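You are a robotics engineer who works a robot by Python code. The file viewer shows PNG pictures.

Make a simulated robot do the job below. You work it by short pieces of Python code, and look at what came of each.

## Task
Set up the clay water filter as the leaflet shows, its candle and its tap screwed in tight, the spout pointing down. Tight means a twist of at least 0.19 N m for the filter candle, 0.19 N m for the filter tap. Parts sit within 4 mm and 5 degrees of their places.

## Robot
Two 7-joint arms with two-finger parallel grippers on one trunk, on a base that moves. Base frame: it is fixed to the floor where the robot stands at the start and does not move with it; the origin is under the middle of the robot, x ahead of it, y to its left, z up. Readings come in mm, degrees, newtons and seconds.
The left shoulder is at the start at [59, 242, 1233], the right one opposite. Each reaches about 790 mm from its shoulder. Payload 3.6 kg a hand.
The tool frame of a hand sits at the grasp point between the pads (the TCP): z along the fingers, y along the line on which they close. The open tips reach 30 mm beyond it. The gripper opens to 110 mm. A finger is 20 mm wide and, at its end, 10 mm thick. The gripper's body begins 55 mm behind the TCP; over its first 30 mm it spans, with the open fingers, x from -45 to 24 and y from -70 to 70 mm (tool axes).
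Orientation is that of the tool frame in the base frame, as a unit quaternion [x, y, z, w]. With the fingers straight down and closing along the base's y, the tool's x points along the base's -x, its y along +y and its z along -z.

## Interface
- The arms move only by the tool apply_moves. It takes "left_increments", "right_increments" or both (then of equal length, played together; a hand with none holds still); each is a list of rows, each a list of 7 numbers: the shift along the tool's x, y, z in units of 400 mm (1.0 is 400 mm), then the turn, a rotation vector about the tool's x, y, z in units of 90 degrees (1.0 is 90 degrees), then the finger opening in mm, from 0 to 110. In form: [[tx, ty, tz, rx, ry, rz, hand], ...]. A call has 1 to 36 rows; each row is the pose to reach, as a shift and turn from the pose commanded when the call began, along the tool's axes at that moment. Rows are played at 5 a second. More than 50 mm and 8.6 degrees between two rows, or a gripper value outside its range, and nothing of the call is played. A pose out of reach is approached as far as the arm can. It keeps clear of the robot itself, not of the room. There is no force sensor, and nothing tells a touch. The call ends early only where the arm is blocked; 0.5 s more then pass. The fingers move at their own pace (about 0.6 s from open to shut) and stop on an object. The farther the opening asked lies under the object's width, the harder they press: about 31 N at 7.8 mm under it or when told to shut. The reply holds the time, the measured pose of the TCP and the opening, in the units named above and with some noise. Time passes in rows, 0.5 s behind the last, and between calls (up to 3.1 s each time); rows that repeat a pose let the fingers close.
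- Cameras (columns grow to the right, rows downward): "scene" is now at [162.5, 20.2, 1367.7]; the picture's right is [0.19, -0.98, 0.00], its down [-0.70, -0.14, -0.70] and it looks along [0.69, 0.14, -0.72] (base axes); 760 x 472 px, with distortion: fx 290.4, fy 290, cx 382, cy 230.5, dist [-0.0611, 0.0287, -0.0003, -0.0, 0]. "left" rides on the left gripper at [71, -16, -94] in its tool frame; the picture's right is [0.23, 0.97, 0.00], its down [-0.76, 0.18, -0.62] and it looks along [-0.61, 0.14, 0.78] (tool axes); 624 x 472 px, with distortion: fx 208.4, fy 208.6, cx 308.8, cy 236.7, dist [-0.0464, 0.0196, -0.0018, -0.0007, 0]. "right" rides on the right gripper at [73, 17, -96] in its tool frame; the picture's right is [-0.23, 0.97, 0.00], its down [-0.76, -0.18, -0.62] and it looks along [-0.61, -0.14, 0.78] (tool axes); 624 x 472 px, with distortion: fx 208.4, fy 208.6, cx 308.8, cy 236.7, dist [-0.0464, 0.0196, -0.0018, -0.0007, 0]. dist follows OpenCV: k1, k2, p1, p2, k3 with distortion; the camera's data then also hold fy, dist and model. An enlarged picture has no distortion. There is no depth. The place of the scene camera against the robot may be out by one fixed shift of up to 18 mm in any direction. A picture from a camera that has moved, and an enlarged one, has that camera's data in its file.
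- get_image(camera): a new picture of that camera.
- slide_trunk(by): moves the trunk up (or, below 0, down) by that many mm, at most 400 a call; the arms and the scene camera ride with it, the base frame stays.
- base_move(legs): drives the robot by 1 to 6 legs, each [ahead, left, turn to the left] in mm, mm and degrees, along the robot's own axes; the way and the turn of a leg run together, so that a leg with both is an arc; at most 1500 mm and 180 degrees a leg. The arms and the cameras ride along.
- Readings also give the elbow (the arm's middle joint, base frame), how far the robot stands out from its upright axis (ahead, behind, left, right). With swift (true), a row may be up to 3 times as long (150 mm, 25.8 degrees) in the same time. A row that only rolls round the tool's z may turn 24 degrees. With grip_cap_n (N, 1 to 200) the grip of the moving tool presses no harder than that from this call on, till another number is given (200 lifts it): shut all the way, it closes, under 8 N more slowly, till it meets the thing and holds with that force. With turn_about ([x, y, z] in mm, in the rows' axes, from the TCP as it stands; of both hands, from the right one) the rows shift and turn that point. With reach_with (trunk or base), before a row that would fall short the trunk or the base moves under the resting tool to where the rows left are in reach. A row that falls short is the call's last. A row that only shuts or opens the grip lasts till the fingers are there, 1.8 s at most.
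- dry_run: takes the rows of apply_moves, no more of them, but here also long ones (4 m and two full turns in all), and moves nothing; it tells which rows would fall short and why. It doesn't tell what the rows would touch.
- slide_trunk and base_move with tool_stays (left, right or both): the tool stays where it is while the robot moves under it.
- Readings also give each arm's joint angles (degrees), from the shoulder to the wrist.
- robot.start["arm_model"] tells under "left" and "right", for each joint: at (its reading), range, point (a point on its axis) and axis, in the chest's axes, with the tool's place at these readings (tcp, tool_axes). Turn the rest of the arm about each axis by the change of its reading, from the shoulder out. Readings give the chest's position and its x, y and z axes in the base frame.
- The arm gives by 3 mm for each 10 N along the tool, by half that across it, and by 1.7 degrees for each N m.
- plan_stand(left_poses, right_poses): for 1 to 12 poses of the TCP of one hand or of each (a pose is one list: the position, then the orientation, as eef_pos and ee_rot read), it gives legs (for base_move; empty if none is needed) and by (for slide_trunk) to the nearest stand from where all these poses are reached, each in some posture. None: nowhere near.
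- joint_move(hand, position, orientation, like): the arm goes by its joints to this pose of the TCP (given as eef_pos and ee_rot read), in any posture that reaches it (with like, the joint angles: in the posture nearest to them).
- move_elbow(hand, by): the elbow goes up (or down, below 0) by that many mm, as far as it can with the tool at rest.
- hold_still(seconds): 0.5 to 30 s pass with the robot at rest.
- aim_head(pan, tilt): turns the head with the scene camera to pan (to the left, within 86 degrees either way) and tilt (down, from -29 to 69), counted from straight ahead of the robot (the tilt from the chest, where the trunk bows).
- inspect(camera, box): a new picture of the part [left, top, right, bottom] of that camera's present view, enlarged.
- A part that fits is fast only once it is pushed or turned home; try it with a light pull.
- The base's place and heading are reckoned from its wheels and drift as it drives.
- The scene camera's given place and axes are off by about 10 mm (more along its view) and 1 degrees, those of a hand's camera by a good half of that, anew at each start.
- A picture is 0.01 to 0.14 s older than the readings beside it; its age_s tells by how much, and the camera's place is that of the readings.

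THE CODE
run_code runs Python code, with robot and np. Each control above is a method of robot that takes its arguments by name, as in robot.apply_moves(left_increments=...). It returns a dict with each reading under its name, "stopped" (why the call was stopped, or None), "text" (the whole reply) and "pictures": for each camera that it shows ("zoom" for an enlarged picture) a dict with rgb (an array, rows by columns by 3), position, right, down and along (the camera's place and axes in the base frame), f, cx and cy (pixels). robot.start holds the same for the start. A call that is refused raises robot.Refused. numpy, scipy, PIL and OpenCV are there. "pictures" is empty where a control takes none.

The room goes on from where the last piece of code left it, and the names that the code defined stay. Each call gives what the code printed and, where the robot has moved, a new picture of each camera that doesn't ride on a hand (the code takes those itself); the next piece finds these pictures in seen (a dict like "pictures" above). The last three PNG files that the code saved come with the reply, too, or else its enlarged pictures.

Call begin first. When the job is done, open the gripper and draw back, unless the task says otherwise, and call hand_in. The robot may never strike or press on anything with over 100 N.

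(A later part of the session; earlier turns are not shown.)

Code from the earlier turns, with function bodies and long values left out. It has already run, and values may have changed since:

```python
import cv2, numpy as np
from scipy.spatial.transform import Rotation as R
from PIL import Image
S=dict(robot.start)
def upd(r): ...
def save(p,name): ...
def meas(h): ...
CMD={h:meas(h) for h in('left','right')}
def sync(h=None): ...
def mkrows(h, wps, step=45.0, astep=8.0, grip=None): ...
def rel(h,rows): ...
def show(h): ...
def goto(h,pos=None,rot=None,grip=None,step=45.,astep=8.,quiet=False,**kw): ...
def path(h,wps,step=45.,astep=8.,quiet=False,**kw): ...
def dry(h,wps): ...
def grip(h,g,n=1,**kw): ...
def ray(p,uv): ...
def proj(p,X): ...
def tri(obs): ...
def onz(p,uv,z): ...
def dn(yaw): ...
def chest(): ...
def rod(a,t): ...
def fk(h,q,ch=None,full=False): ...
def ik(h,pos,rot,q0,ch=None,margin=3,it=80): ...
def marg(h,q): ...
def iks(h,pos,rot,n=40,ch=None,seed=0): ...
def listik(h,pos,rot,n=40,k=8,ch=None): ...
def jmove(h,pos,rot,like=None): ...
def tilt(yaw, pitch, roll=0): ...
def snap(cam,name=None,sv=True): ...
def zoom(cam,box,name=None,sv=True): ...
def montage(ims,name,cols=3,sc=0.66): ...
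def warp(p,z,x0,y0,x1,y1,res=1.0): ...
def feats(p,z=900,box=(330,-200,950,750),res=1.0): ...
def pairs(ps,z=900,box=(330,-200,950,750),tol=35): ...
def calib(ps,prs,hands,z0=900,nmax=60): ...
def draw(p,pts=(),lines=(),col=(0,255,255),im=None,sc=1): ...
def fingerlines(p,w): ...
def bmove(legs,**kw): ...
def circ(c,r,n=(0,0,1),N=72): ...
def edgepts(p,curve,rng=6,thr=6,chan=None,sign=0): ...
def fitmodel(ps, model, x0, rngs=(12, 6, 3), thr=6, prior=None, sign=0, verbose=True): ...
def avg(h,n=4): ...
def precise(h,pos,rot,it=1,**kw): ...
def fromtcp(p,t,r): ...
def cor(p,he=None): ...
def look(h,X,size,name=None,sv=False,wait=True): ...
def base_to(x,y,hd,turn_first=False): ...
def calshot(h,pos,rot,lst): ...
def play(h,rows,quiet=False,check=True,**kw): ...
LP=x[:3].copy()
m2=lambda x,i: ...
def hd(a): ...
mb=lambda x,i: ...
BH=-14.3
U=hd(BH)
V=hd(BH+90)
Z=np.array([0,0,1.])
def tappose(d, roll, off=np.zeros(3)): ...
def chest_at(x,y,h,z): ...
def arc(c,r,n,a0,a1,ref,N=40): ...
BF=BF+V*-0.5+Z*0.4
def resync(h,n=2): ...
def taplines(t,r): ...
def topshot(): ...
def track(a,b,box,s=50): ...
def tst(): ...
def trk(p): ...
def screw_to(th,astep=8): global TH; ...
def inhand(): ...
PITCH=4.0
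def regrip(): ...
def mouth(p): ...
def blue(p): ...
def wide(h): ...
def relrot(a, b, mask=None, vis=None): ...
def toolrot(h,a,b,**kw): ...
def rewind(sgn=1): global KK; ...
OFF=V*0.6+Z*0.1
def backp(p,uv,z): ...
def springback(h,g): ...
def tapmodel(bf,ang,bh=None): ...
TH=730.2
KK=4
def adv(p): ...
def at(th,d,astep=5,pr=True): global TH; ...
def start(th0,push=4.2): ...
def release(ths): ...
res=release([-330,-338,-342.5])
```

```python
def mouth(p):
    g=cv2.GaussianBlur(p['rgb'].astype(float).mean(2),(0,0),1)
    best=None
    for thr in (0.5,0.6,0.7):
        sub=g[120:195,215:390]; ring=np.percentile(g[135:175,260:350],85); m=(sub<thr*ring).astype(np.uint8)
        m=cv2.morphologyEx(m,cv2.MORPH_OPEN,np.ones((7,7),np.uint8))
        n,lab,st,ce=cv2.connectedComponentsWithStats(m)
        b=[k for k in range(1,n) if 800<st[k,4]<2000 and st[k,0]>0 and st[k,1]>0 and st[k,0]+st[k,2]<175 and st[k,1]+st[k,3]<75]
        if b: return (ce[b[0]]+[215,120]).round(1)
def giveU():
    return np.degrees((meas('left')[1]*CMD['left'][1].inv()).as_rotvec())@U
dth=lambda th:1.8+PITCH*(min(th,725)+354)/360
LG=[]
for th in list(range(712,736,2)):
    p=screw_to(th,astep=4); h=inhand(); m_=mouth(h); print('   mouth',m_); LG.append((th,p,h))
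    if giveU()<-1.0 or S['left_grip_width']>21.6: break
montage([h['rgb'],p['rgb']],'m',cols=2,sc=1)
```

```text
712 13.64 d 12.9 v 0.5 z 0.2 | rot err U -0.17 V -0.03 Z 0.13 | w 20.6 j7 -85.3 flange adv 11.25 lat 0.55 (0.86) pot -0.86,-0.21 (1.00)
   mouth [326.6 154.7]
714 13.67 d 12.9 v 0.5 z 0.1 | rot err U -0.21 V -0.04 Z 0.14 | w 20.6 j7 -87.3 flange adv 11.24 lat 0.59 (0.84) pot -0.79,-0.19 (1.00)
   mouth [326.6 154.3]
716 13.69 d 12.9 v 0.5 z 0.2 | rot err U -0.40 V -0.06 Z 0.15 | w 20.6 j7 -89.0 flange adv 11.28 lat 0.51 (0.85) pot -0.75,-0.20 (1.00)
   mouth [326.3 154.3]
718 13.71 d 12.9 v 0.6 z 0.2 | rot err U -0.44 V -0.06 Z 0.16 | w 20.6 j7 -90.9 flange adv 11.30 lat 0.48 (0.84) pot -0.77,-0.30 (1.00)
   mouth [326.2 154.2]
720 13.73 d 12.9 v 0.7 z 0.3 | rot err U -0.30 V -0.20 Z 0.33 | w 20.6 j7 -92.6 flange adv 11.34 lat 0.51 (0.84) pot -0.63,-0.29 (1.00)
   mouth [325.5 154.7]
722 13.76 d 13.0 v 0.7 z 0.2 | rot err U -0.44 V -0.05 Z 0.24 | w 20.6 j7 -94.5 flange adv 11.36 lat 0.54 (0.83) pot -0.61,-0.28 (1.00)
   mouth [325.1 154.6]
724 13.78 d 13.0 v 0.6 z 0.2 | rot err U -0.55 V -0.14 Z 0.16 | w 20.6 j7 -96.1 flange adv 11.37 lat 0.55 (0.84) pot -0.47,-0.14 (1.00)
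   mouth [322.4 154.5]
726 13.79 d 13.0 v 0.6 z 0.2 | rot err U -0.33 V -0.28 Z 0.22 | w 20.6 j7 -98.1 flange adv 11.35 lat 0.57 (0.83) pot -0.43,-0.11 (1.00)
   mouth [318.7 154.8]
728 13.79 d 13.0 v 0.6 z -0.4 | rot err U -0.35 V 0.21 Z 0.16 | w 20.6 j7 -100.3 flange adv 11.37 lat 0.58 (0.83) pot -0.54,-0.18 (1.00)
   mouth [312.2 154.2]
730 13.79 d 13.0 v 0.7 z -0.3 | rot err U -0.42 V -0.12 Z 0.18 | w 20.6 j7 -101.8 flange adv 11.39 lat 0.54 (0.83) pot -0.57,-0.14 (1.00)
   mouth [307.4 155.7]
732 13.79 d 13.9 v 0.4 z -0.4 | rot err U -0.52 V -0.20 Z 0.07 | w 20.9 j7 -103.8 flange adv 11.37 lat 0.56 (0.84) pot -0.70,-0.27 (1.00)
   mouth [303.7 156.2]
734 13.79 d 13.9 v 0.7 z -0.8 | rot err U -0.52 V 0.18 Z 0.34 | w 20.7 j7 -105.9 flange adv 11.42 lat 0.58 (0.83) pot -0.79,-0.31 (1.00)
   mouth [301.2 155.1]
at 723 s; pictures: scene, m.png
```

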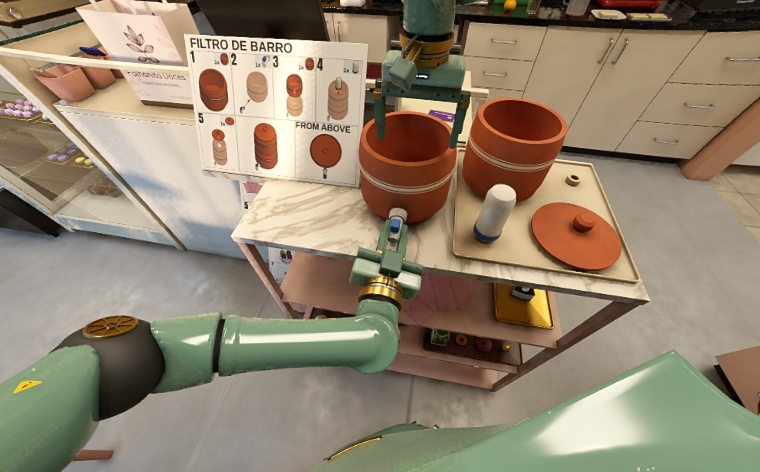

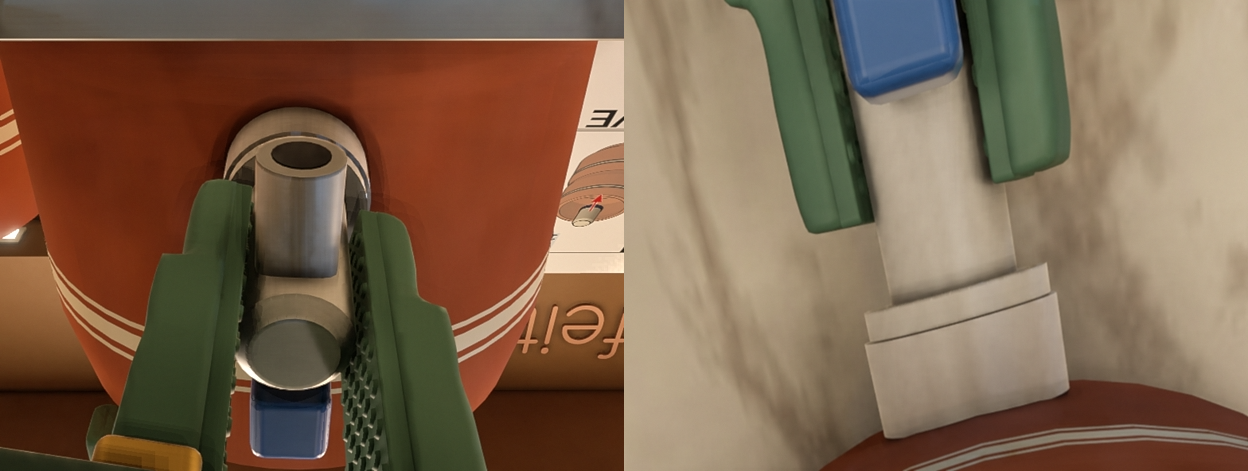

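```python
for th in list(range(736,756,2)):
    p=screw_to(th,astep=4); h=inhand(); m_=mouth(h); LG.append((th,p,h))
    ang=None if m_ is None else th+giveU()-2.2-(331.3-m_[0])/3.26-720
    print('   mouth',m_,'spout',ang)
    if giveU()<-1.0 or S['left_grip_width']>21.6 or (ang is not None and ang>6): break
montage([h['rgb'],p['rgb']],'m',cols=2,sc=1)
```

```text
736 13.79 d 13.9 v 0.6 z -0.7 | rot err U -0.45 V 0.04 Z 0.21 | w 20.6 j7 -107.8 flange adv 11.40 lat 0.55 (0.83) pot -0.87,-0.32 (1.00)
   mouth [299.2 155.6] spout 3.504505610895876
738 13.79 d 13.9 v 0.7 z -0.7 | rot err U -0.53 V -0.06 Z 0.23 | w 20.6 j7 -109.6 flange adv 11.41 lat 0.54 (0.83) pot -0.93,-0.31 (1.00)
   mouth [296.5 156.6] spout 4.593811492395389
740 13.79 d 14.0 v 0.6 z -0.7 | rot err U -0.64 V -0.05 Z 0.12 | w 20.5 j7 -111.4 flange adv 11.42 lat 0.51 (0.82) pot -1.00,-0.29 (1.00)
   mouth [294.4 156.6] spout 5.841670704854096
742 13.79 d 14.0 v 0.6 z -0.7 | rot err U -0.53 V -0.13 Z 0.13 | w 21.0 j7 -112.8 flange adv 11.43 lat 0.48 (0.82) pot -1.21,-0.25 (1.00)
   mouth [293.3 157.1] spout 7.609653795014992
at 727 s; pictures: scene, m.png
```

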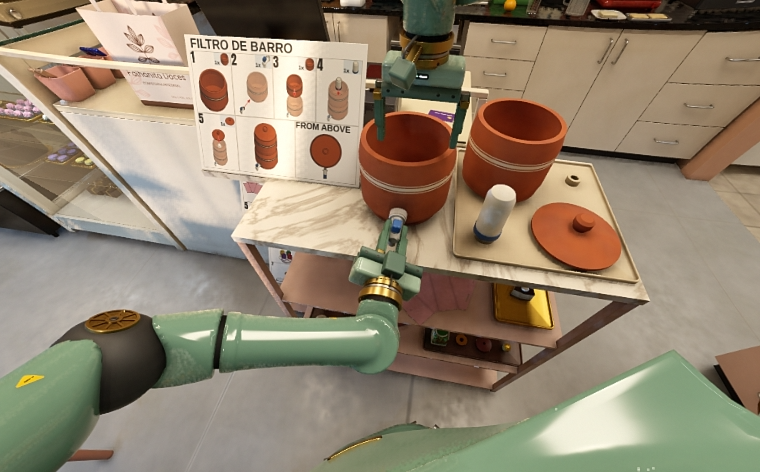

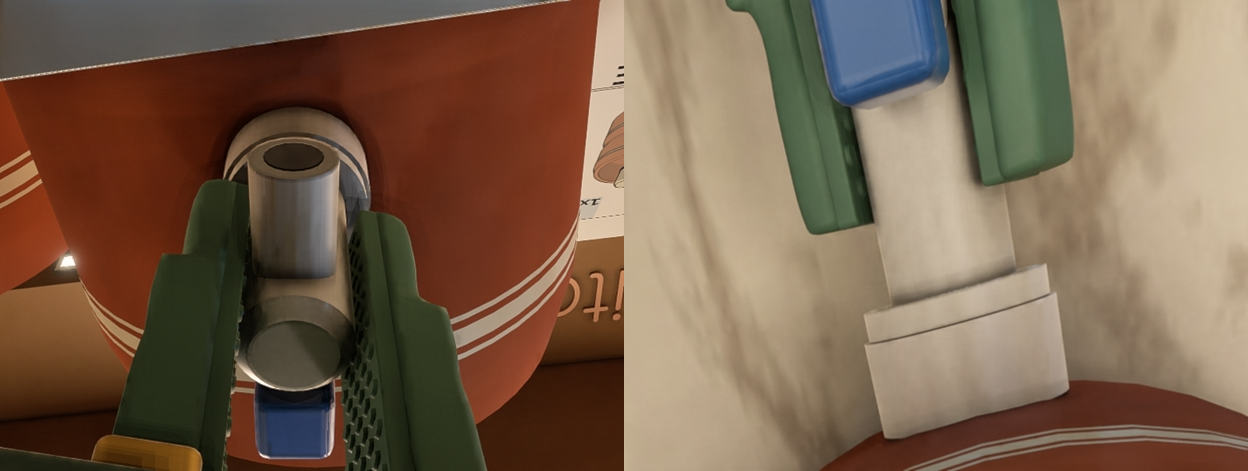

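```python
def edge_roll(p):
    # true roll of the hand from the table's front edge at the top of the in-hand picture
    im=cv2.GaussianBlur(p['rgb'].astype(np.float32),(0,0),1.0); d=im[...,0]-im[...,2]*1.25
    pts=[]
    for x in range(10,615,6):
        col=d[:130,x]
        if col[2]>5: continue
        red=np.nonzero(col>20)[0]
        if not len(red) or red[0]<8: continue
        y=red[0]; seg=im[y-7:y+5,x,2]; g=-np.gradient(seg); j=np.argmax(g)
        if 0<j<len(g)-1: pts.append((x,y-7+j+.5*(g[j-1]-g[j+1])/(g[j-1]-2*g[j]+g[j+1])))
    pts=np.array(pts)
    if len(pts)<12: return None
    for i in range(4):
        c=np.polyfit(pts[:,0],pts[:,1],1); e=np.abs(np.polyval(c,pts[:,0])-pts[:,1]); pts=pts[e<max(.5,2*np.median(e))]
    q=cor(p); r=p['tcp'][1]; a,b=r.inv().apply(ray(q,[(0,c[1]),(624,np.polyval(c,624))]))
    n=np.cross(a,b); dirn=np.cross(n,[0,0,1]); dirn*=np.sign(dirn[1])
    return np.degrees(np.arctan2(dirn[0],dirn[1]))
springback('left',36)
FREE={}
goto('left',*tappose(dth(700),-20,OFF),quiet=True)
for th in range(712,744,2):
    goto('left',*tappose(dth(th),th-720,OFF),astep=4,quiet=True); upd(robot.hold_still(seconds=0.5)); h=inhand(); FREE[th]=(h,giveU())
for th,p,h in LG:
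    a=edge_roll(h); b=edge_roll(FREE[th][0])
    gl=np.degrees((h['tcp'][1]*tilt(BH,90,th-720).inv()).as_rotvec())@U
    print(th,'loaded',None if a is None else round(a-(th-720),2),'free',None if b is None else round(b-(th-720),2),'| readings',round(gl,2),round(FREE[th][1],2))
Image.fromarray(FREE[720][0]['rgb']).save('m.png')
```

```text
spring-back cam [0.026 0.136 0.468] 209 reading [0.03 0.12 0.32] -> N m 0.275
712 loaded 0.05 free 0.39 | readings -0.17 0.07
714 loaded 0.12 free 0.53 | readings -0.21 0.2
716 loaded -0.09 free 0.39 | readings -0.4 0.23
718 loaded -0.11 free 0.27 | readings -0.44 0.02
720 loaded 0.07 free 0.32 | readings -0.3 0.08
722 loaded -0.08 free 0.37 | readings -0.44 0.06
724 loaded -0.3 free -0.01 | readings -0.55 -0.35
726 loaded -0.16 free 0.04 | readings -0.33 -0.21
728 loaded -0.15 free 0.08 | readings -0.35 -0.23
730 loaded -0.28 free 0.2 | readings -0.42 0.04
732 loaded -0.21 free 0.25 | readings -0.52 -0.04
734 loaded -0.27 free 0.21 | readings -0.52 -0.13
736 loaded -0.25 free 0.27 | readings -0.45 -0.05
738 loaded -0.26 free 0.13 | readings -0.53 -0.14
740 loaded -0.29 free 0.19 | readings -0.64 0.02
742 loaded -0.32 free 0.24 | readings -0.53 0.04
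at 747 s; pictures: scene, m.png
```

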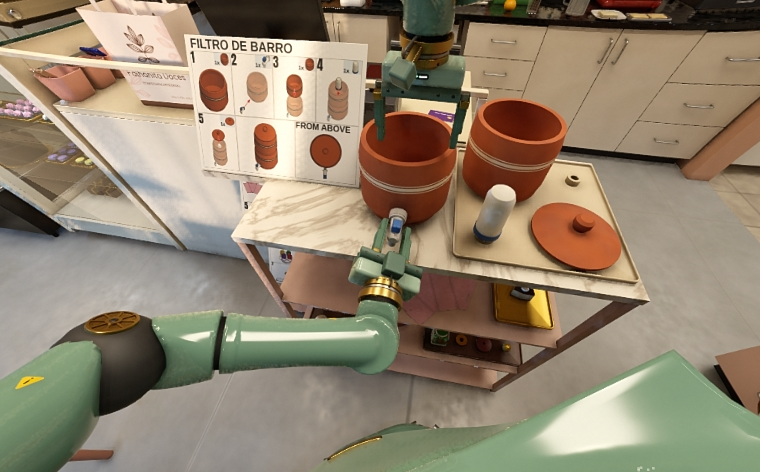

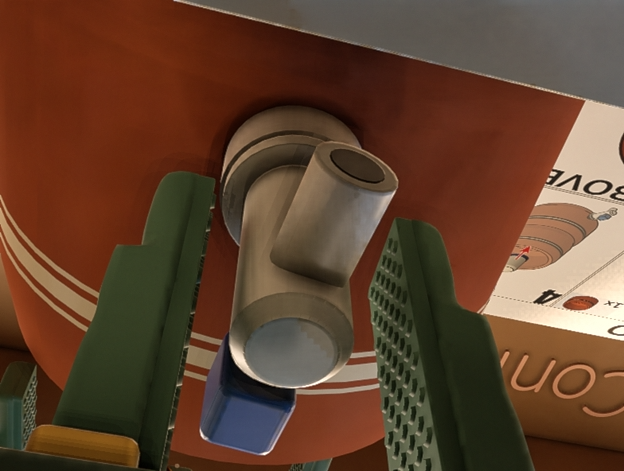

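```python
def spoutviews():
    out=[]
    r0=np.degrees((tilt(BH,90,0).inv()*CMD['left'][1]).as_rotvec()[2])
    goto('left',*tappose(dth(725)-48,r0,OFF),step=20,quiet=True)
    for rl in(0,-90,-180):
        goto('left',*tappose(dth(725)-48,rl,OFF),quiet=True); out.append(look('left',BF-U*38,120))
    return out
SV=spoutviews()
def spoutangle(p,a0=5):
    # fit the body end (offset) and the spout's outline (angle) in a view from below
    xr=p['tcp'][1].apply([1,0,0])
    m1=lambda x,i:[circ(BF+V*x[0]+Z*x[1]-U*52.1,8.3,U)]
    o=fitmodel([p],m1,[-1,0],rngs=(14,8,4),thr=1.0,verbose=False); bf=BF+V*o[0]+Z*o[1]
    def m2(x,i):
        dd=R.from_rotvec(U*np.radians(x[0])).apply([0,0,-1]); return [circ(bf-U*x[2]+dd*x[1],4.9,dd)]
    x=fitmodel([p],m2,[a0,30.5,40.7],rngs=(14,8,4),thr=2,prior=[100,1,1],verbose=False)
    return x,bf,m1(o,0)+m2(x,0)
x,bf,Ls=spoutangle(SV[0],7); print(x,bf-BF)
montage([draw(SV[0],lines=Ls)]+[draw(p,lines=tapmodel(bf,x[0])) for p in SV],'m',cols=2,sc=1)
```

```text
[ 3.079 29.896 40.907] [0.113 0.443 2.272]
at 756 s; pictures: scene, m.png
```

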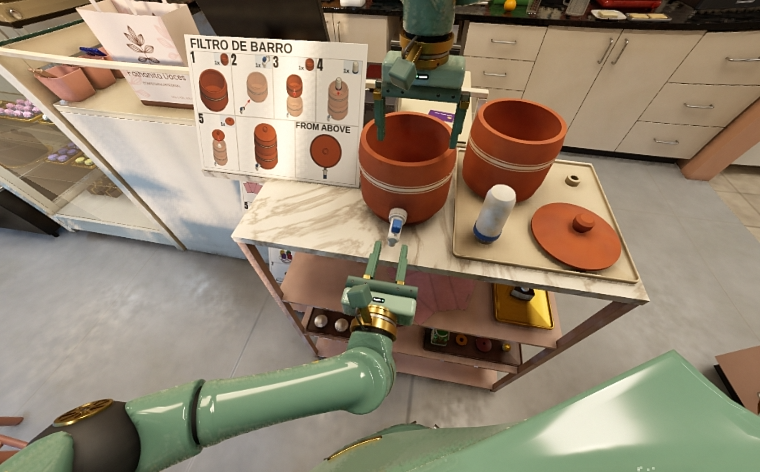

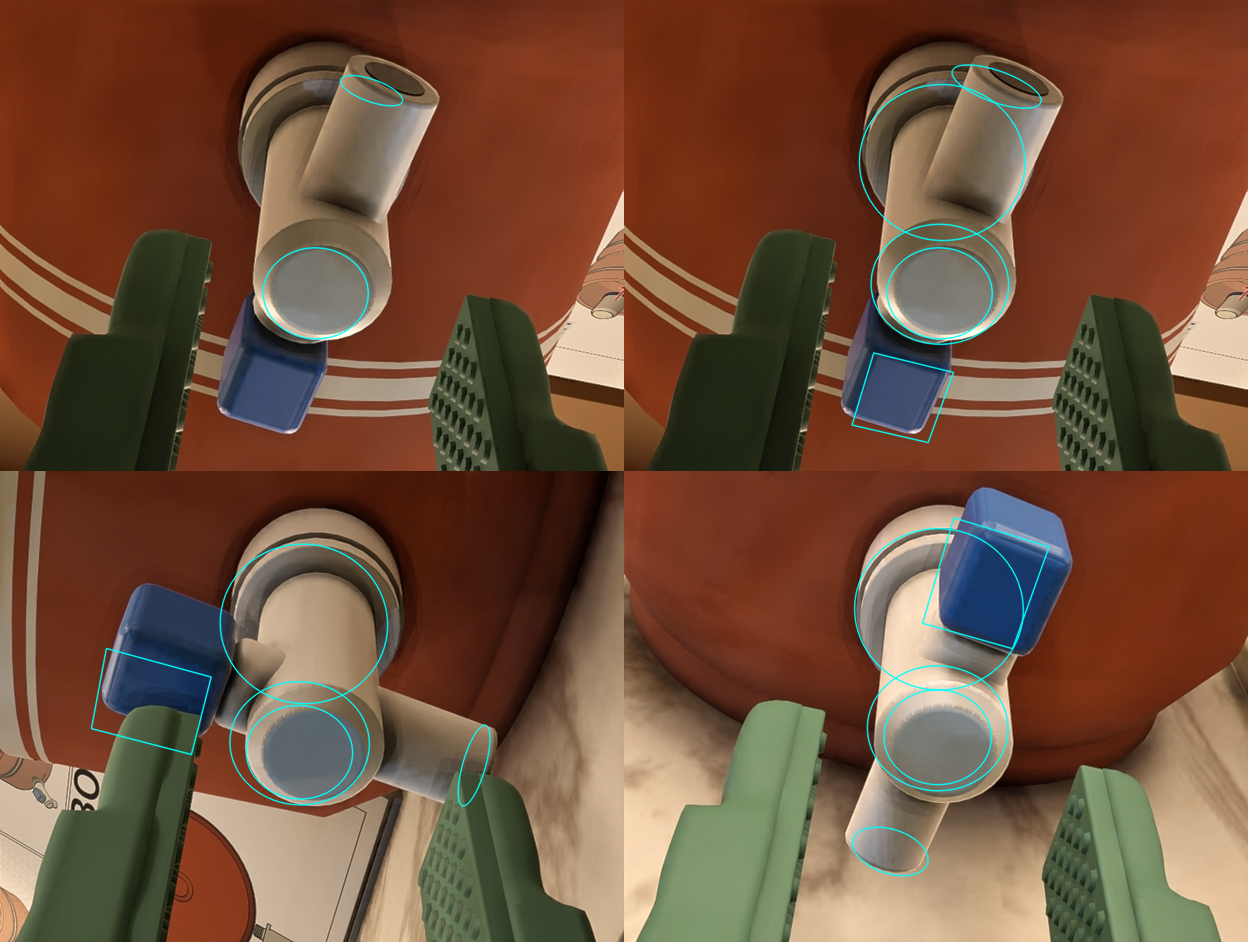

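```python
def onplane(p,uv,X0,n):
    d=ray(p,uv); return p['position']+d*((X0-p['position'])@n)/(d@n)
def ang_from(p,end,mo):
    e=onplane(p,end,BF-U*52.1,U); m=onplane(p,mo,BF-U*40.7,U); d=m-e
    ref=np.cross(U,[0,0,-1]); return round(np.degrees(np.arctan2(d@ref,-d[2])),2),round(np.hypot(d@ref,d[2]),1)
print(ang_from(SV[0],(322,289),(394,79)))
print(ang_from(SV[1],(311,751-471),(478,767-471)))
print(ang_from(SV[2],(944-624,748-471),(884-624,848-471)))
E,e=tri([(SV[0],(322,289)),(SV[1],(311,751-471)),(SV[2],(944-624,748-471))]); print(E-BF,(E-BF)@U,(E-BF)@V,e)
montage([draw(p,lines=tapmodel(E+U*52.1,8.3)) for p in SV],'m',cols=2,sc=1)
```

```text
(np.float64(6.8), np.float64(31.2))
(np.float64(5.04), np.float64(29.8))
(np.float64(8.38), np.float64(29.1))
[-50.779  12.892   0.792] -52.38987039173417 -0.05027227427393759 [1.3, 0.5, 0.9]
at 756 s; pictures: m.png
```

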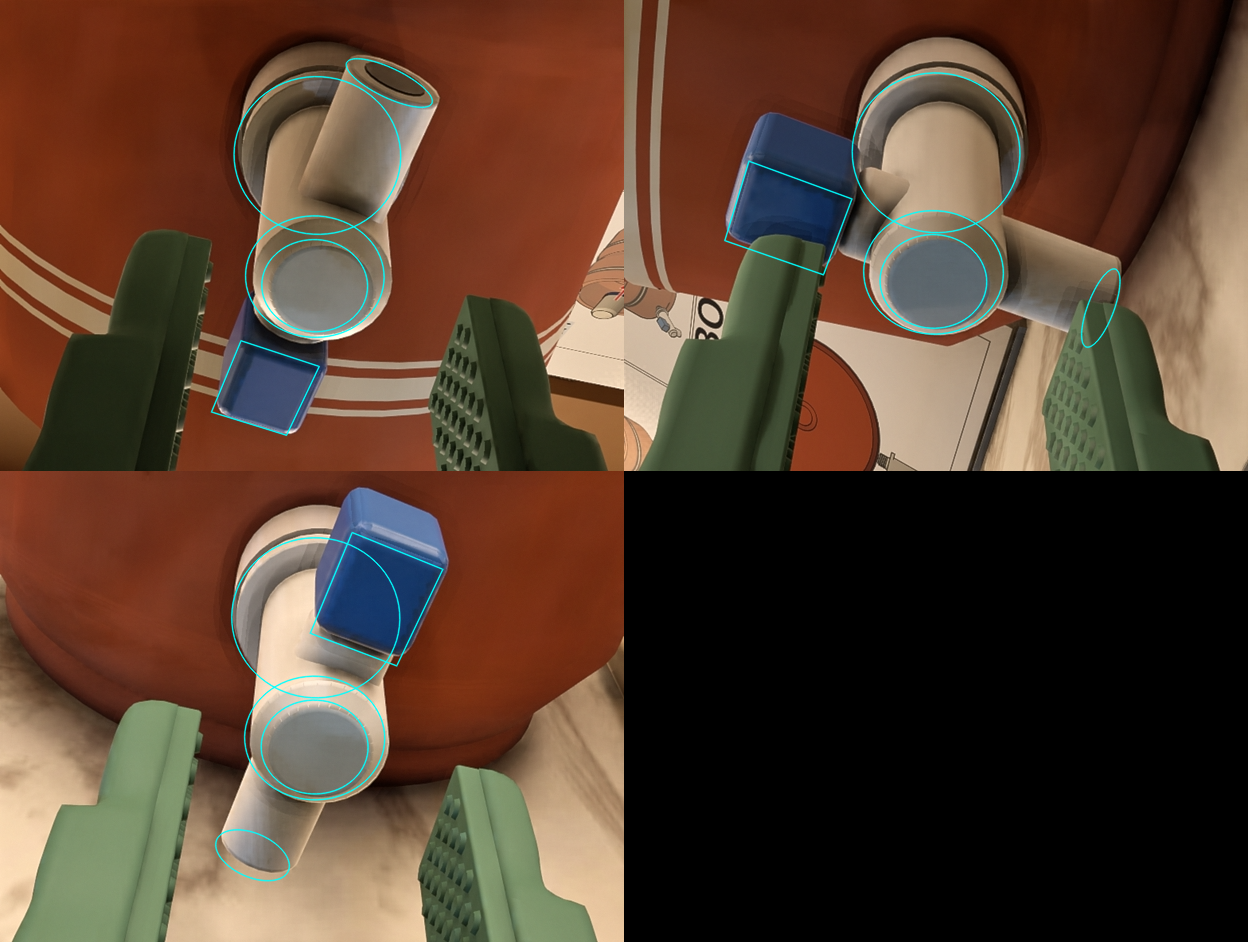

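```python
dth=lambda th:1.8+PITCH*(min(th,725)+354)/360
TH=731.3; KK=4
goto('left',*tappose(dth(TH)-48,-85,OFF),quiet=True)
goto('left',*tappose(dth(TH)-48,TH-720,OFF),quiet=True)
goto('left',*tappose(dth(TH),TH-720,OFF),step=15,quiet=True)
regrip(); print(mouth(inhand()))
for th in(725,715,705,695,685,675,660):
    screw_to(th,astep=2.5); print(mouth(inhand()))
screw_to(490); h=inhand(); print(mouth(h))
Image.fromarray(h['rgb']).save('m.png')
```

```text
[325.  157.8]
725 13.79 d 13.0 v -0.5 z -0.4 | rot err U 0.80 V -0.01 Z 0.06 | w 21.1 j7 -98.1 flange adv 11.41 lat 0.58 (0.83) pot -0.64,-0.07 (1.00)
[325.6 158. ]
715 13.68 d 13.0 v -0.7 z -0.5 | rot err U 0.25 V 0.06 Z -0.01 | w 21.1 j7 -88.1 flange adv 11.27 lat 0.58 (0.85) pot -0.93,-0.13 (1.00)
[325.4 158. ]
705 13.57 d 12.9 v -0.1 z 0.5 | rot err U 0.27 V -0.04 Z 0.06 | w 21.1 j7 -78.4 flange adv 11.17 lat 0.55 (0.86) pot -1.12,-0.20 (0.99)
[325.9 157.9]
695 13.46 d 12.8 v -0.3 z 0.6 | rot err U 0.40 V -0.06 Z -0.07 | w 21.1 j7 -69.2 flange adv 11.05 lat 0.54 (0.87) pot -0.90,-0.24 (1.00)
[325.9 157.6]
685 13.34 d 12.7 v -0.2 z 0.6 | rot err U 0.27 V -0.02 Z 0.10 | w 21.1 j7 -59.2 flange adv 11.00 lat 0.48 (0.86) pot -0.50,-0.03 (1.00)
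[326.  157.7]
675 13.23 d 12.7 v -0.3 z 0.7 | rot err U 0.09 V 0.00 Z 0.06 | w 21.1 j7 -49.7 flange adv 10.90 lat 0.50 (0.86) pot -0.26,0.12 (1.00)
[326.  157.7]
660 13.07 d 12.6 v -0.4 z 0.8 | rot err U 0.05 V -0.09 Z -0.00 | w 21.1 j7 -35.3 flange adv 10.79 lat 0.49 (0.86) pot -0.04,0.18 (1.00)
[326.  157.9]
490 11.18 d 11.9 v 1.8 z 1.0 | rot err U -0.16 V -0.10 Z 0.09 | w 21.1 j7 130.3 flange adv 9.06 lat 0.44 (0.97) pot -0.17,0.10 (1.00)
[325.9 157.5]
at 782 s; pictures: scene, m.png
```

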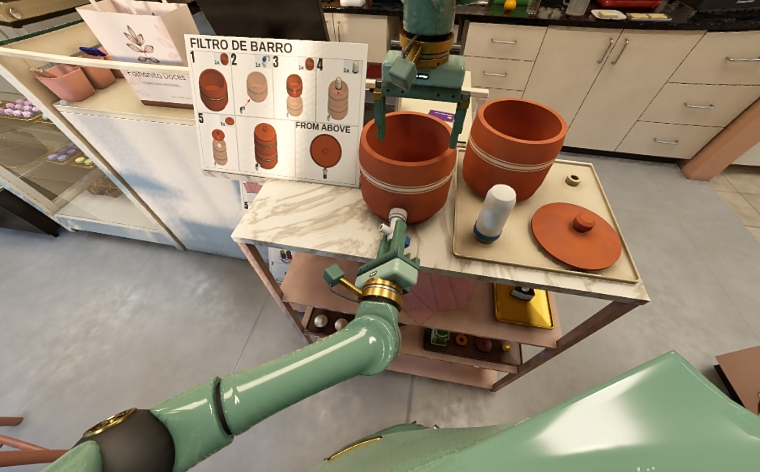

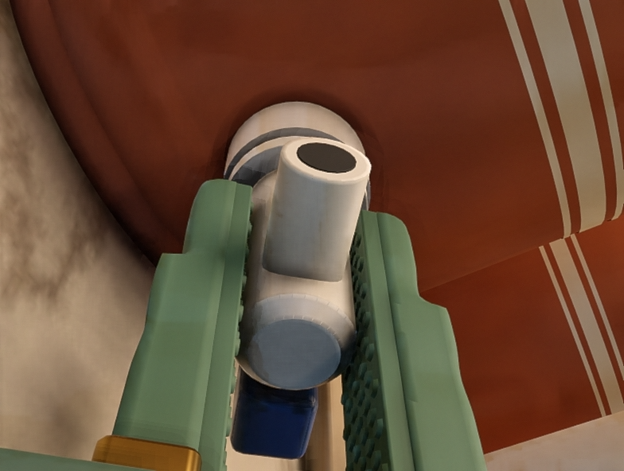

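```python
for th in(310,130,-50,-130):
    rewind(-1); regrip(); p=screw_to(th); h=inhand(); print(KK,mouth(h) if KK%2==0 else blue(h))
rewind(-1); regrip(); p=screw_to(-310); h=inhand(); print(KK,blue(h))
release([-330,-338]+list(np.arange(-341,-366,-1.5)))
start(-370.2); release([-340,-348]+list(np.arange(-351,-376,-1.5)))
h=inhand(); print(blue(h)); Image.fromarray(h['rgb']).save('m.png')
```

```text
310 9.18 d 9.9 v 1.0 z 0.4 | rot err U 0.31 V -0.08 Z 0.20 | w 20.7 j7 128.3 flange adv 7.17 lat 0.34 (0.98) pot -0.24,0.10 (1.00)
3 326.1
130 7.18 d 8.0 v 1.5 z 0.4 | rot err U -0.22 V -0.23 Z 0.23 | w 20.9 j7 128.0 flange adv 5.19 lat 0.28 (0.99) pot -0.21,0.11 (1.00)
2 [265.1 137. ]
-50 5.18 d 6.1 v 1.8 z 0.8 | rot err U 0.29 V -0.16 Z 0.23 | w 20.9 j7 126.9 flange adv 3.23 lat 0.15 (0.99) pot -0.12,0.15 (1.00)
1 325.4
-130 4.29 d 4.3 v -0.4 z -0.0 | rot err U 0.11 V -0.08 Z 0.09 | w 20.8 j7 27.2 flange adv 2.28 lat 0.15 (0.99) pot -0.29,0.10 (1.00)
0 [326.4 150. ]
-310 2.29 d 1.7 v 0.0 z 0.1 | rot err U 0.36 V -0.01 Z 0.20 | w 20.8 j7 25.9 flange adv 0.32 lat 0.01 (1.00) pot -0.11,0.03 (1.00)
-1 324.3
   -330 0.04;   -338 -0.05;   -341.0 -0.08;   -342.5 -0.09;   -344.0 -0.12;   -345.5 -0.14;   -347.0 -1.8; released
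-370.2 4.2 d 2.1 v 0.3 z -0.7 | rot err U 0.14 V 0.05 Z 0.03 | w 20.8 j7 85.7 flange adv -0.57 lat 0.35 (0.99) pot 0.12,0.05 (1.00)
-328.2 4.5 d 1.9 v 0.3 z 0.5 | rot err U -0.02 V -0.05 Z -0.08 | w 20.8 j7 44.3 flange adv 0.27 lat 0.12 (1.00) pot 0.03,0.02 (1.00)
blue 321.4
   -340 0.01;   -348 -0.05;   -351.0 -0.09;   -352.5 -0.1;   -354.0 -0.14;   -355.5 -2.66; released
325.5
at 871 s; pictures: scene, m.png
```

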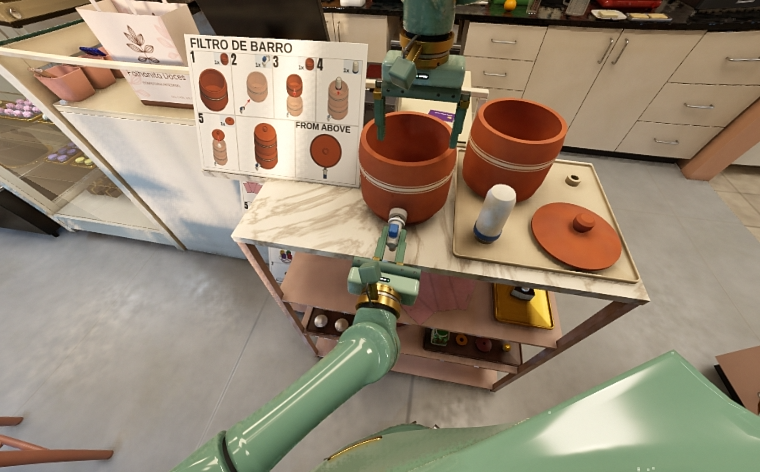

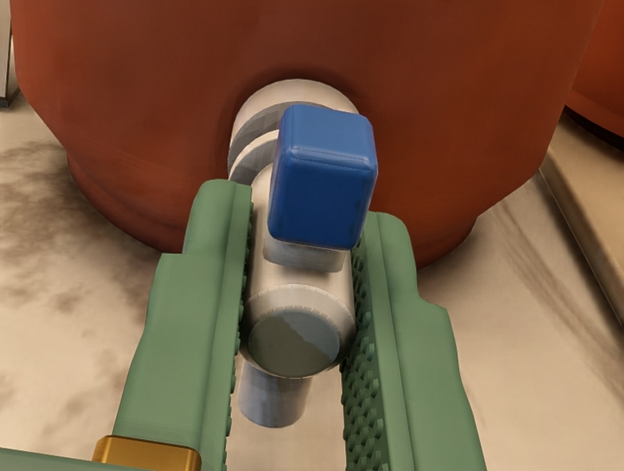

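```python
start(-371.3); res=release([-340,-348,-353])
if res is None:
    dth=lambda th:1.8+PITCH*(min(th,715)+364)/360
    screw_to(-200); screw_to(-130); print(blue(inhand()))
    for th in(50,230,410,590):
        rewind(1); regrip(); p=screw_to(th); h=inhand(); print(KK,mouth(h) if KK%2==0 else blue(h))
    rewind(1); regrip(); screw_to(660); H0=inhand(); m0=mouth(H0); print(m0)
    Image.fromarray(H0['rgb']).save('m.png')
```

```text
-371.3 4.2 d 1.5 v -1.3 z -1.3 | rot err U -0.02 V 0.19 Z -0.25 | w 20.8 j7 86.5 flange adv -0.53 lat -0.28 (0.99) pot 0.00,0.28 (1.00)
-329.3 4.5 d 1.9 v -0.9 z -0.5 | rot err U 0.05 V -0.06 Z 0.13 | w 20.8 j7 45.4 flange adv 0.26 lat 0.16 (0.99) pot 0.00,0.16 (1.00)
blue 324.2
   -340 0.02;   -348 -0.07;   -353 -0.18; held
-200 3.62 d 2.7 v 0.2 z 0.0 | rot err U 0.30 V -0.02 Z -0.05 | w 20.8 j7 -82.8 flange adv 1.65 lat 0.17 (0.99) pot -0.16,0.14 (1.00)
-130 4.4 d 3.9 v 0.7 z 0.6 | rot err U 0.18 V -0.04 Z 0.02 | w 20.8 j7 -151.6 flange adv 2.40 lat 0.27 (0.99) pot -0.19,0.22 (1.00)
327.6
50 6.4 d 4.8 v 0.2 z 0.3 | rot err U 0.08 V 0.13 Z 0.01 | w 20.9 j7 -150.4 flange adv 4.47 lat 0.29 (0.99) pot -0.10,0.21 (1.00)
0 [326.5 144.6]
230 8.4 d 7.7 v 1.1 z 0.7 | rot err U -0.00 V -0.06 Z 0.20 | w 20.6 j7 -148.3 flange adv 6.37 lat 0.39 (0.97) pot -0.20,0.25 (1.00)
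1 325.1
410 10.4 d 8.7 v -0.1 z -0.8 | rot err U 0.28 V 0.01 Z 0.12 | w 20.8 j7 -146.9 flange adv 8.30 lat 0.44 (0.95) pot -0.18,0.26 (1.00)
2 [325.9 149.6]
590 12.4 d 10.5 v 0.2 z 0.2 | rot err U 0.45 V -0.18 Z 0.21 | w 20.7 j7 -144.5 flange adv 10.18 lat 0.58 (0.88) pot -0.22,0.13 (1.00)
3 326.0
660 13.18 d 12.6 v -0.7 z -0.7 | rot err U -0.03 V -0.06 Z 0.07 | w 20.7 j7 -35.6 flange adv 10.86 lat 0.51 (0.85) pot -0.00,0.18 (1.00)
[328.2 152.4]
at 956 s; pictures: scene, m.png
```

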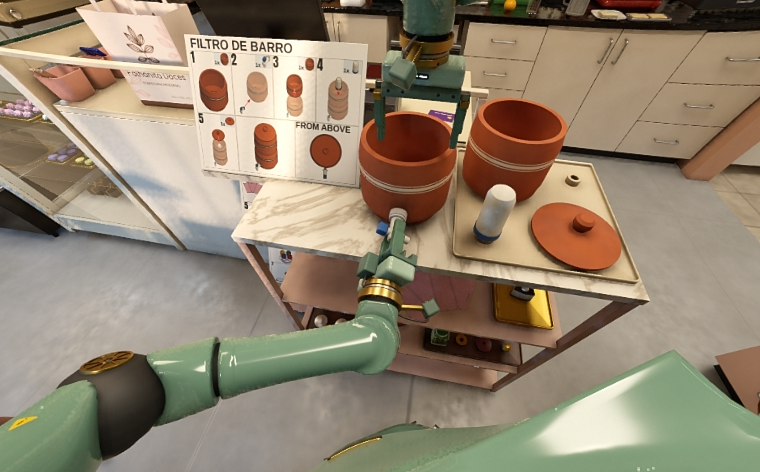

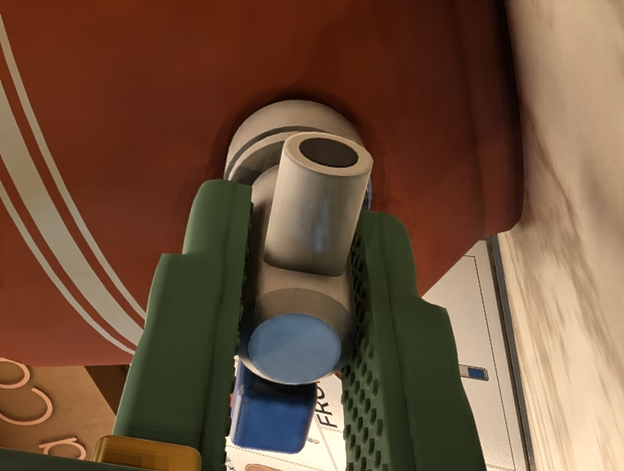

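```python
LG2=[]
th=660; ang=-60
while th<750:
    th+= 10 if th<700 else (3 if ang<-6 else 1.5)
    p=screw_to(th,astep=3); h=inhand(); m_=mouth(h); LG2.append((th,p,h))
    if m_ is None or m_[1]<145: print('lost mouth'); break
    ang=th+giveU()-2.9-(331.3-m_[0])/3.26-720; er=edge_roll(h) if th>=710 else None
    print('   mouth',m_,'spout',round(ang,1),'edge',None if er is None else round(er-(th-720),2))
    if giveU()<-1.0 or S['left_grip_width']>21.7 or ang>0.6: break
montage([h['rgb'],p['rgb']],'m',cols=2,sc=1)
```

```text
670 13.29 d 12.7 v -0.9 z -0.6 | rot err U 0.02 V -0.08 Z -0.09 | w 20.7 j7 -45.4 flange adv 10.95 lat 0.51 (0.85) pot -0.12,0.15 (1.00)
   mouth [328.5 152.4] spout -53.7 edge None
680 13.4 d 11.8 v -0.0 z -1.5 | rot err U -0.17 V -0.05 Z -0.04 | w 20.7 j7 -55.0 flange adv 11.04 lat 0.60 (0.85) pot -0.19,0.12 (1.00)
   mouth [328.3 152.5] spout -44.0 edge None
690 13.51 d 11.9 v 0.1 z -1.5 | rot err U -0.04 V -0.13 Z 0.04 | w 20.7 j7 -64.4 flange adv 11.09 lat 0.53 (0.87) pot -0.72,-0.11 (1.00)
   mouth [328.1 152.1] spout -33.9 edge None
700 13.62 d 12.0 v 0.1 z -1.6 | rot err U -0.02 V -0.03 Z 0.12 | w 20.7 j7 -74.0 flange adv 11.18 lat 0.55 (0.86) pot -0.85,-0.05 (1.00)
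   mouth [328.2 152.2] spout -23.9 edge None
703 13.66 d 12.1 v -0.1 z -1.6 | rot err U -0.28 V -0.05 Z -0.06 | w 20.7 j7 -76.8 flange adv 11.21 lat 0.59 (0.86) pot -0.89,-0.02 (1.00)
   mouth [328.1 152.3] spout -21.2 edge None
706 13.69 d 12.1 v 0.0 z -1.6 | rot err U -0.25 V 0.02 Z 0.05 | w 20.7 j7 -79.9 flange adv 11.27 lat 0.57 (0.86) pot -0.84,-0.07 (1.00)
   mouth [327.9 152.8] spout -18.2 edge None
709 13.72 d 12.1 v -0.0 z -1.6 | rot err U -0.54 V 0.03 Z 0.01 | w 20.7 j7 -82.4 flange adv 11.29 lat 0.51 (0.86) pot -0.89,-0.01 (1.00)
   mouth [327.9 152.4] spout -15.5 edge None
712 13.76 d 12.1 v -0.1 z -1.5 | rot err U -0.24 V -0.06 Z -0.11 | w 20.7 j7 -85.3 flange adv 11.34 lat 0.55 (0.85) pot -0.79,0.01 (1.00)
   mouth [327.8 152.6] spout -12.2 edge -0.09
715 13.79 d 12.1 v -0.2 z -1.8 | rot err U -0.32 V 0.06 Z -0.10 | w 20.7 j7 -88.3 flange adv 11.38 lat 0.62 (0.84) pot -0.76,-0.08 (1.00)
   mouth [324.1 152.6] spout -10.4 edge -0.05
718 13.79 d 12.1 v 0.1 z -2.2 | rot err U -0.71 V 0.15 Z 0.25 | w 20.7 j7 -90.9 flange adv 11.37 lat 0.58 (0.84) pot -0.67,-0.06 (0.99)
   mouth [315.2 153.6] spout -10.6 edge -0.4
721 13.79 d 12.6 v 1.2 z 0.1 | rot err U -0.53 V 0.14 Z 0.00 | w 20.7 j7 -93.9 flange adv 11.38 lat 0.61 (0.84) pot -0.55,-0.10 (1.00)
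   mouth [306.7 154. ] spout -10.0 edge -0.25
724 13.79 d 12.5 v 1.2 z -0.1 | rot err U -0.49 V 0.03 Z -0.08 | w 20.7 j7 -96.6 flange adv 11.38 lat 0.59 (0.84) pot -0.39,-0.01 (1.00)
   mouth [300.4 155.4] spout -8.9 edge -0.31
727 13.79 d 12.5 v 1.5 z 0.0 | rot err U -0.47 V 0.07 Z 0.15 | w 20.6 j7 -99.6 flange adv 11.41 lat 0.58 (0.83) pot -0.45,-0.03 (1.00)
   mouth [297.2 154.6] spout -6.8 edge -0.29
730 13.79 d 12.5 v 1.2 z 0.1 | rot err U -0.76 V -0.06 Z -0.13 | w 20.6 j7 -102.2 flange adv 11.42 lat 0.50 (0.83) pot -0.53,-0.04 (1.00)
   mouth [295.9 154.7] spout -4.5 edge -0.46
731.5 13.79 d 12.6 v 1.6 z 0.0 | rot err U -0.54 V -0.03 Z 0.10 | w 20.6 j7 -103.9 flange adv 11.43 lat 0.54 (0.82) pot -0.56,-0.06 (1.00)
   mouth [293.7 154.8] spout -3.5 edge -0.3
733.0 13.79 d 12.6 v 1.5 z 0.2 | rot err U -0.54 V -0.16 Z 0.06 | w 20.7 j7 -105.2 flange adv 11.41 lat 0.51 (0.83) pot -0.68,-0.10 (1.00)
   mouth [292.6 155. ] spout -2.3 edge -0.32
734.5 13.79 d 12.6 v 1.5 z -0.1 | rot err U -0.61 V 0.18 Z 0.08 | w 20.7 j7 -106.6 flange adv 11.54 lat 0.57 (0.81) pot -0.69,-0.21 (1.00)
   mouth [291.6 154.5] spout -1.2 edge -0.37
736.0 13.79 d 12.6 v 1.4 z 0.0 | rot err U -0.79 V 0.18 Z 0.07 | w 20.8 j7 -107.8 flange adv 11.52 lat 0.54 (0.81) pot -0.73,-0.23 (1.00)
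   mouth [288.5 153.5] spout -0.8 edge -0.54
737.5 13.79 d 12.6 v 1.4 z 0.3 | rot err U -0.85 V -0.06 Z 0.08 | w 20.8 j7 -109.0 flange adv 11.49 lat 0.58 (0.81) pot -0.81,-0.21 (1.00)
   mouth [284.3 153.9] spout -0.7 edge -0.68
739.0 13.79 d 12.6 v 1.3 z 0.4 | rot err U -0.78 V -0.09 Z -0.04 | w 20.9 j7 -110.5 flange adv 11.47 lat 0.54 (0.81) pot -0.88,-0.13 (1.00)
   mouth [279.4 153.5] spout -0.6 edge -0.57
740.5 13.79 d 12.5 v 1.2 z 0.5 | rot err U -1.20 V -0.10 Z -0.14 | w 21.0 j7 -111.5 flange adv 11.46 lat 0.53 (0.81) pot -0.87,-0.11 (1.00)
   mouth [276.  153.2] spout -0.6 edge -0.99
at 979 s; pictures: scene, m.png
```

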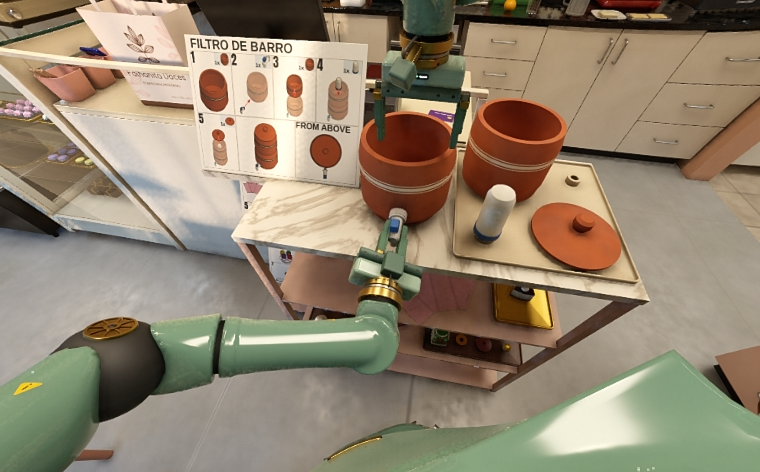

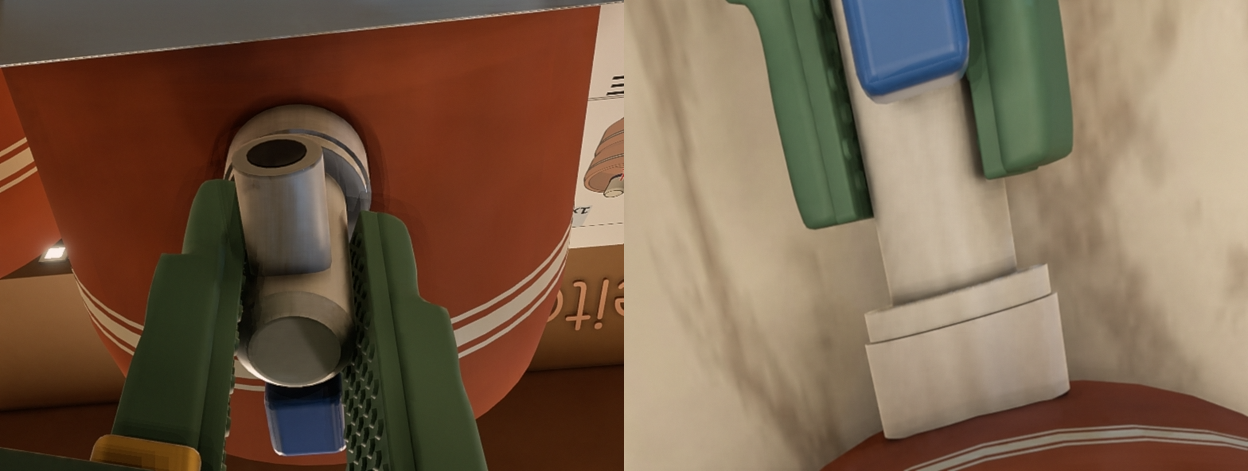

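```python
springback('left',38)
SV=spoutviews()
montage([draw(p,lines=tapmodel(E+U*52.1,0)) for p in SV]+[SV[0]['rgb']],'m',cols=2,sc=1)
```

```text
spring-back cam [-0.006  0.199  0.968] 159 reading [-0.09  0.3   0.96] -> N m 0.569
at 991 s; pictures: scene, m.png
```

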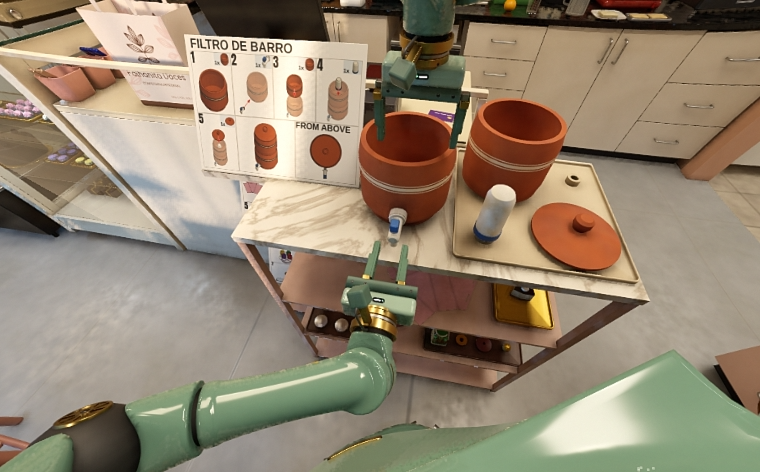

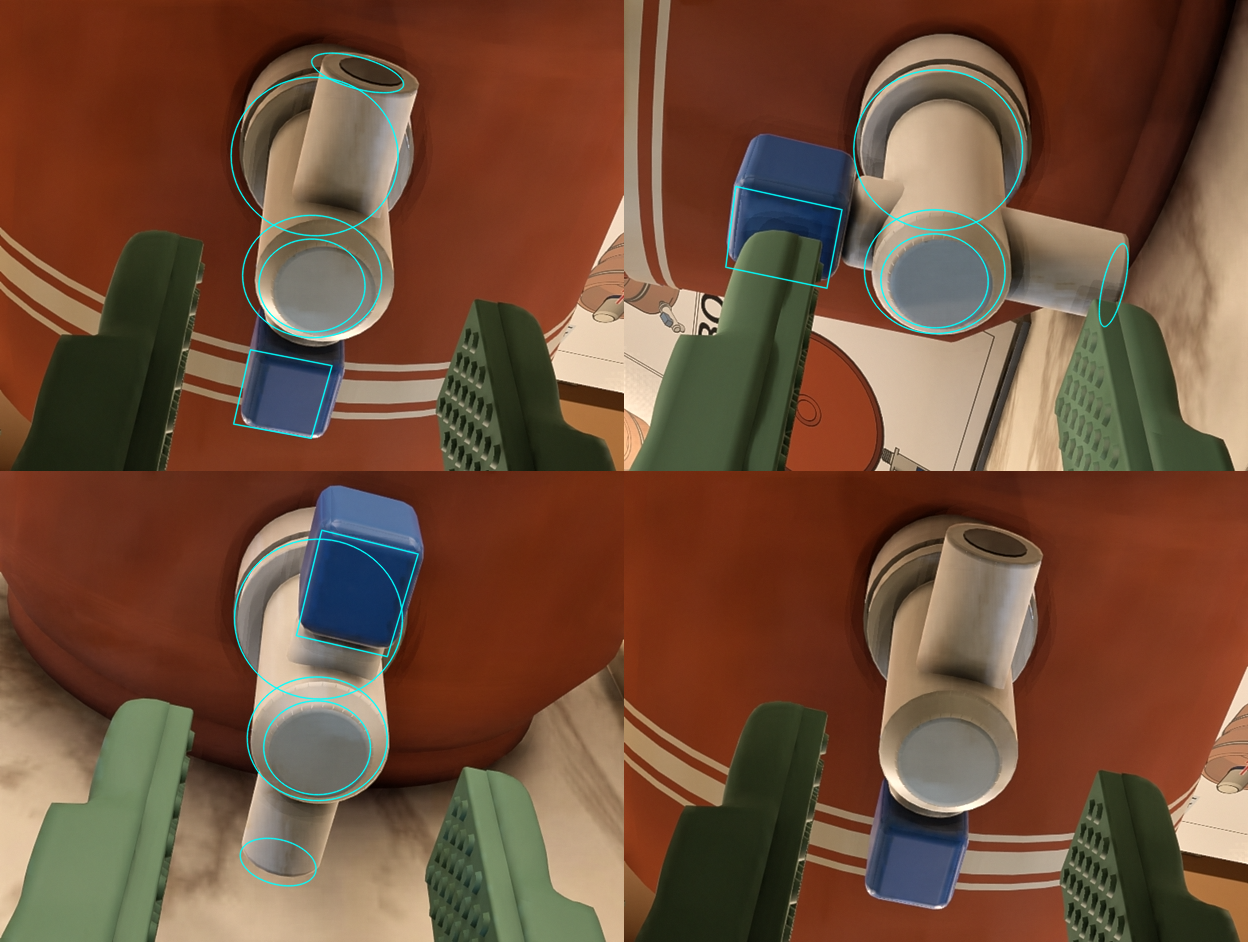

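```python
goto('left',*tappose(-70,-90,OFF),quiet=True)
goto('left',*tappose(-70,0,OFF),quiet=True)
goto('left',[400,560,1100],tilt(BH,70,0))
goto('right',[500,250,1230],tilt(0,0))
def uv(u,v,z=0): return U*u+V*v+Z*z
UPc=uv(630,279,1092); print(UPc, LP@U, LP@V)
def bestq(h,pos,rot,ch,q0):
    q,ok=ik(h,pos,rot,q0,ch); return q.round(0),ok
QL=[60,35,-65,60,105,-110,60]; QR=[95,10,-100,60,-105,95,-130]
for (bu,bv,bh,tz) in [(90,350,0,1370),(90,330,0,1330),(100,400,-10,1370),(100,300,10,1370)]:
    b=uv(bu,bv); ch=chest_at(b[0],b[1],BH+bh,tz); print(bu,bv,bh,tz)
    for nm,c,ya in(('pick',UPc-Z*15,-8),('lift',UPc+Z*170,-8),('place',LP+Z*160,12)):
        vv=hd(BH+90+ya)
        print('  ',nm,bestq('left',c+vv*85,dn(BH+ya),ch,QL),bestq('right',c-vv*85,dn(BH+ya),ch,QR))
```

```text
left pos [ 398.6  561.  1098.4] err [-1.4  1.  -1.6] roterr [0.04 0.02 0.02] grip 37.8 J [70.4, 41.9, -101.0, 142.5, 143.1, 87.1, -119.8] t 997.9
right pos [ 497.7  250.4 1231.2] err [-2.3  0.4  1.2] roterr [ 0.23  0.23 -0.11] grip 109.8 J [138.1, 54.8, -120.7, 113.5, -98.4, 105.5, -146.0] t 999.8
[ 679.393  114.746 1092.   ] 539.2486518183475 484.74109767312495
90 350 0 1370
   pick (array([  73.,   -3.,  -70.,   45.,   98., -110.,   72.]), True) (array([  90.,   24., -107.,   74., -111.,   86., -148.]), True)
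   lift (array([  92.,   -3.,  -69.,   47.,  125., -134.,   89.]), True) (array([ 111.,   25., -106.,   75., -105.,  106., -158.]), True)
   place (array([  89.,   46.,  -74.,  106.,  140., -132.,  121.]), True) (array([ 108.,   -2., -101.,   68., -103.,  104., -157.]), True)
90 330 0 1330
   pick (array([  76.,    3.,  -70.,   56.,  105., -118.,   81.]), True) (array([  96.,   24., -106.,   78., -111.,   90., -146.]), True)
   lift (array([  98.,    1.,  -70.,   51.,  134., -139.,   94.]), True) (array([ 116.,   22., -105.,   74., -104.,  110., -159.]), True)
   place (array([  97.,   49.,  -74.,  106.,  149., -136.,  122.]), True) (array([ 113.,   -6.,  -99.,   63., -102.,  109., -160.]), True)
100 400 -10 1370
   pick (array([  71.,    7.,  -71.,   59.,  101., -113.,   87.]), True) (array([  90.,   15., -107.,   64., -109.,   87., -159.]), True)
   lift (array([  92.,    8.,  -72.,   61.,  131., -134.,  103.]), True) (array([ 110.,   16., -107.,   65., -102.,  105., -169.]), True)
   place (array([  90.,   54.,  -74.,  118.,  143., -130.,  133.]), True) (array([ 108.,   -6., -100.,   67., -103.,  103., -164.]), True)
100 300 10 1370
   pick (array([  74.,  -12.,  -69.,   35.,   95., -108.,   60.]), True) (array([  91.,   34., -108.,   87., -114.,   85., -133.]), True)
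   lift (array([  92.,  -12.,  -65.,   37.,  119., -133.,   78.]), True) (array([ 112.,   35., -105.,   89., -107.,  106., -145.]), True)
   place (array([  88.,   38.,  -73.,   98.,  139., -134.,  110.]), True) (array([ 108.,    4., -101.,   74., -104.,  104., -146.]), True)
at 1000 s; pictures: scene
```

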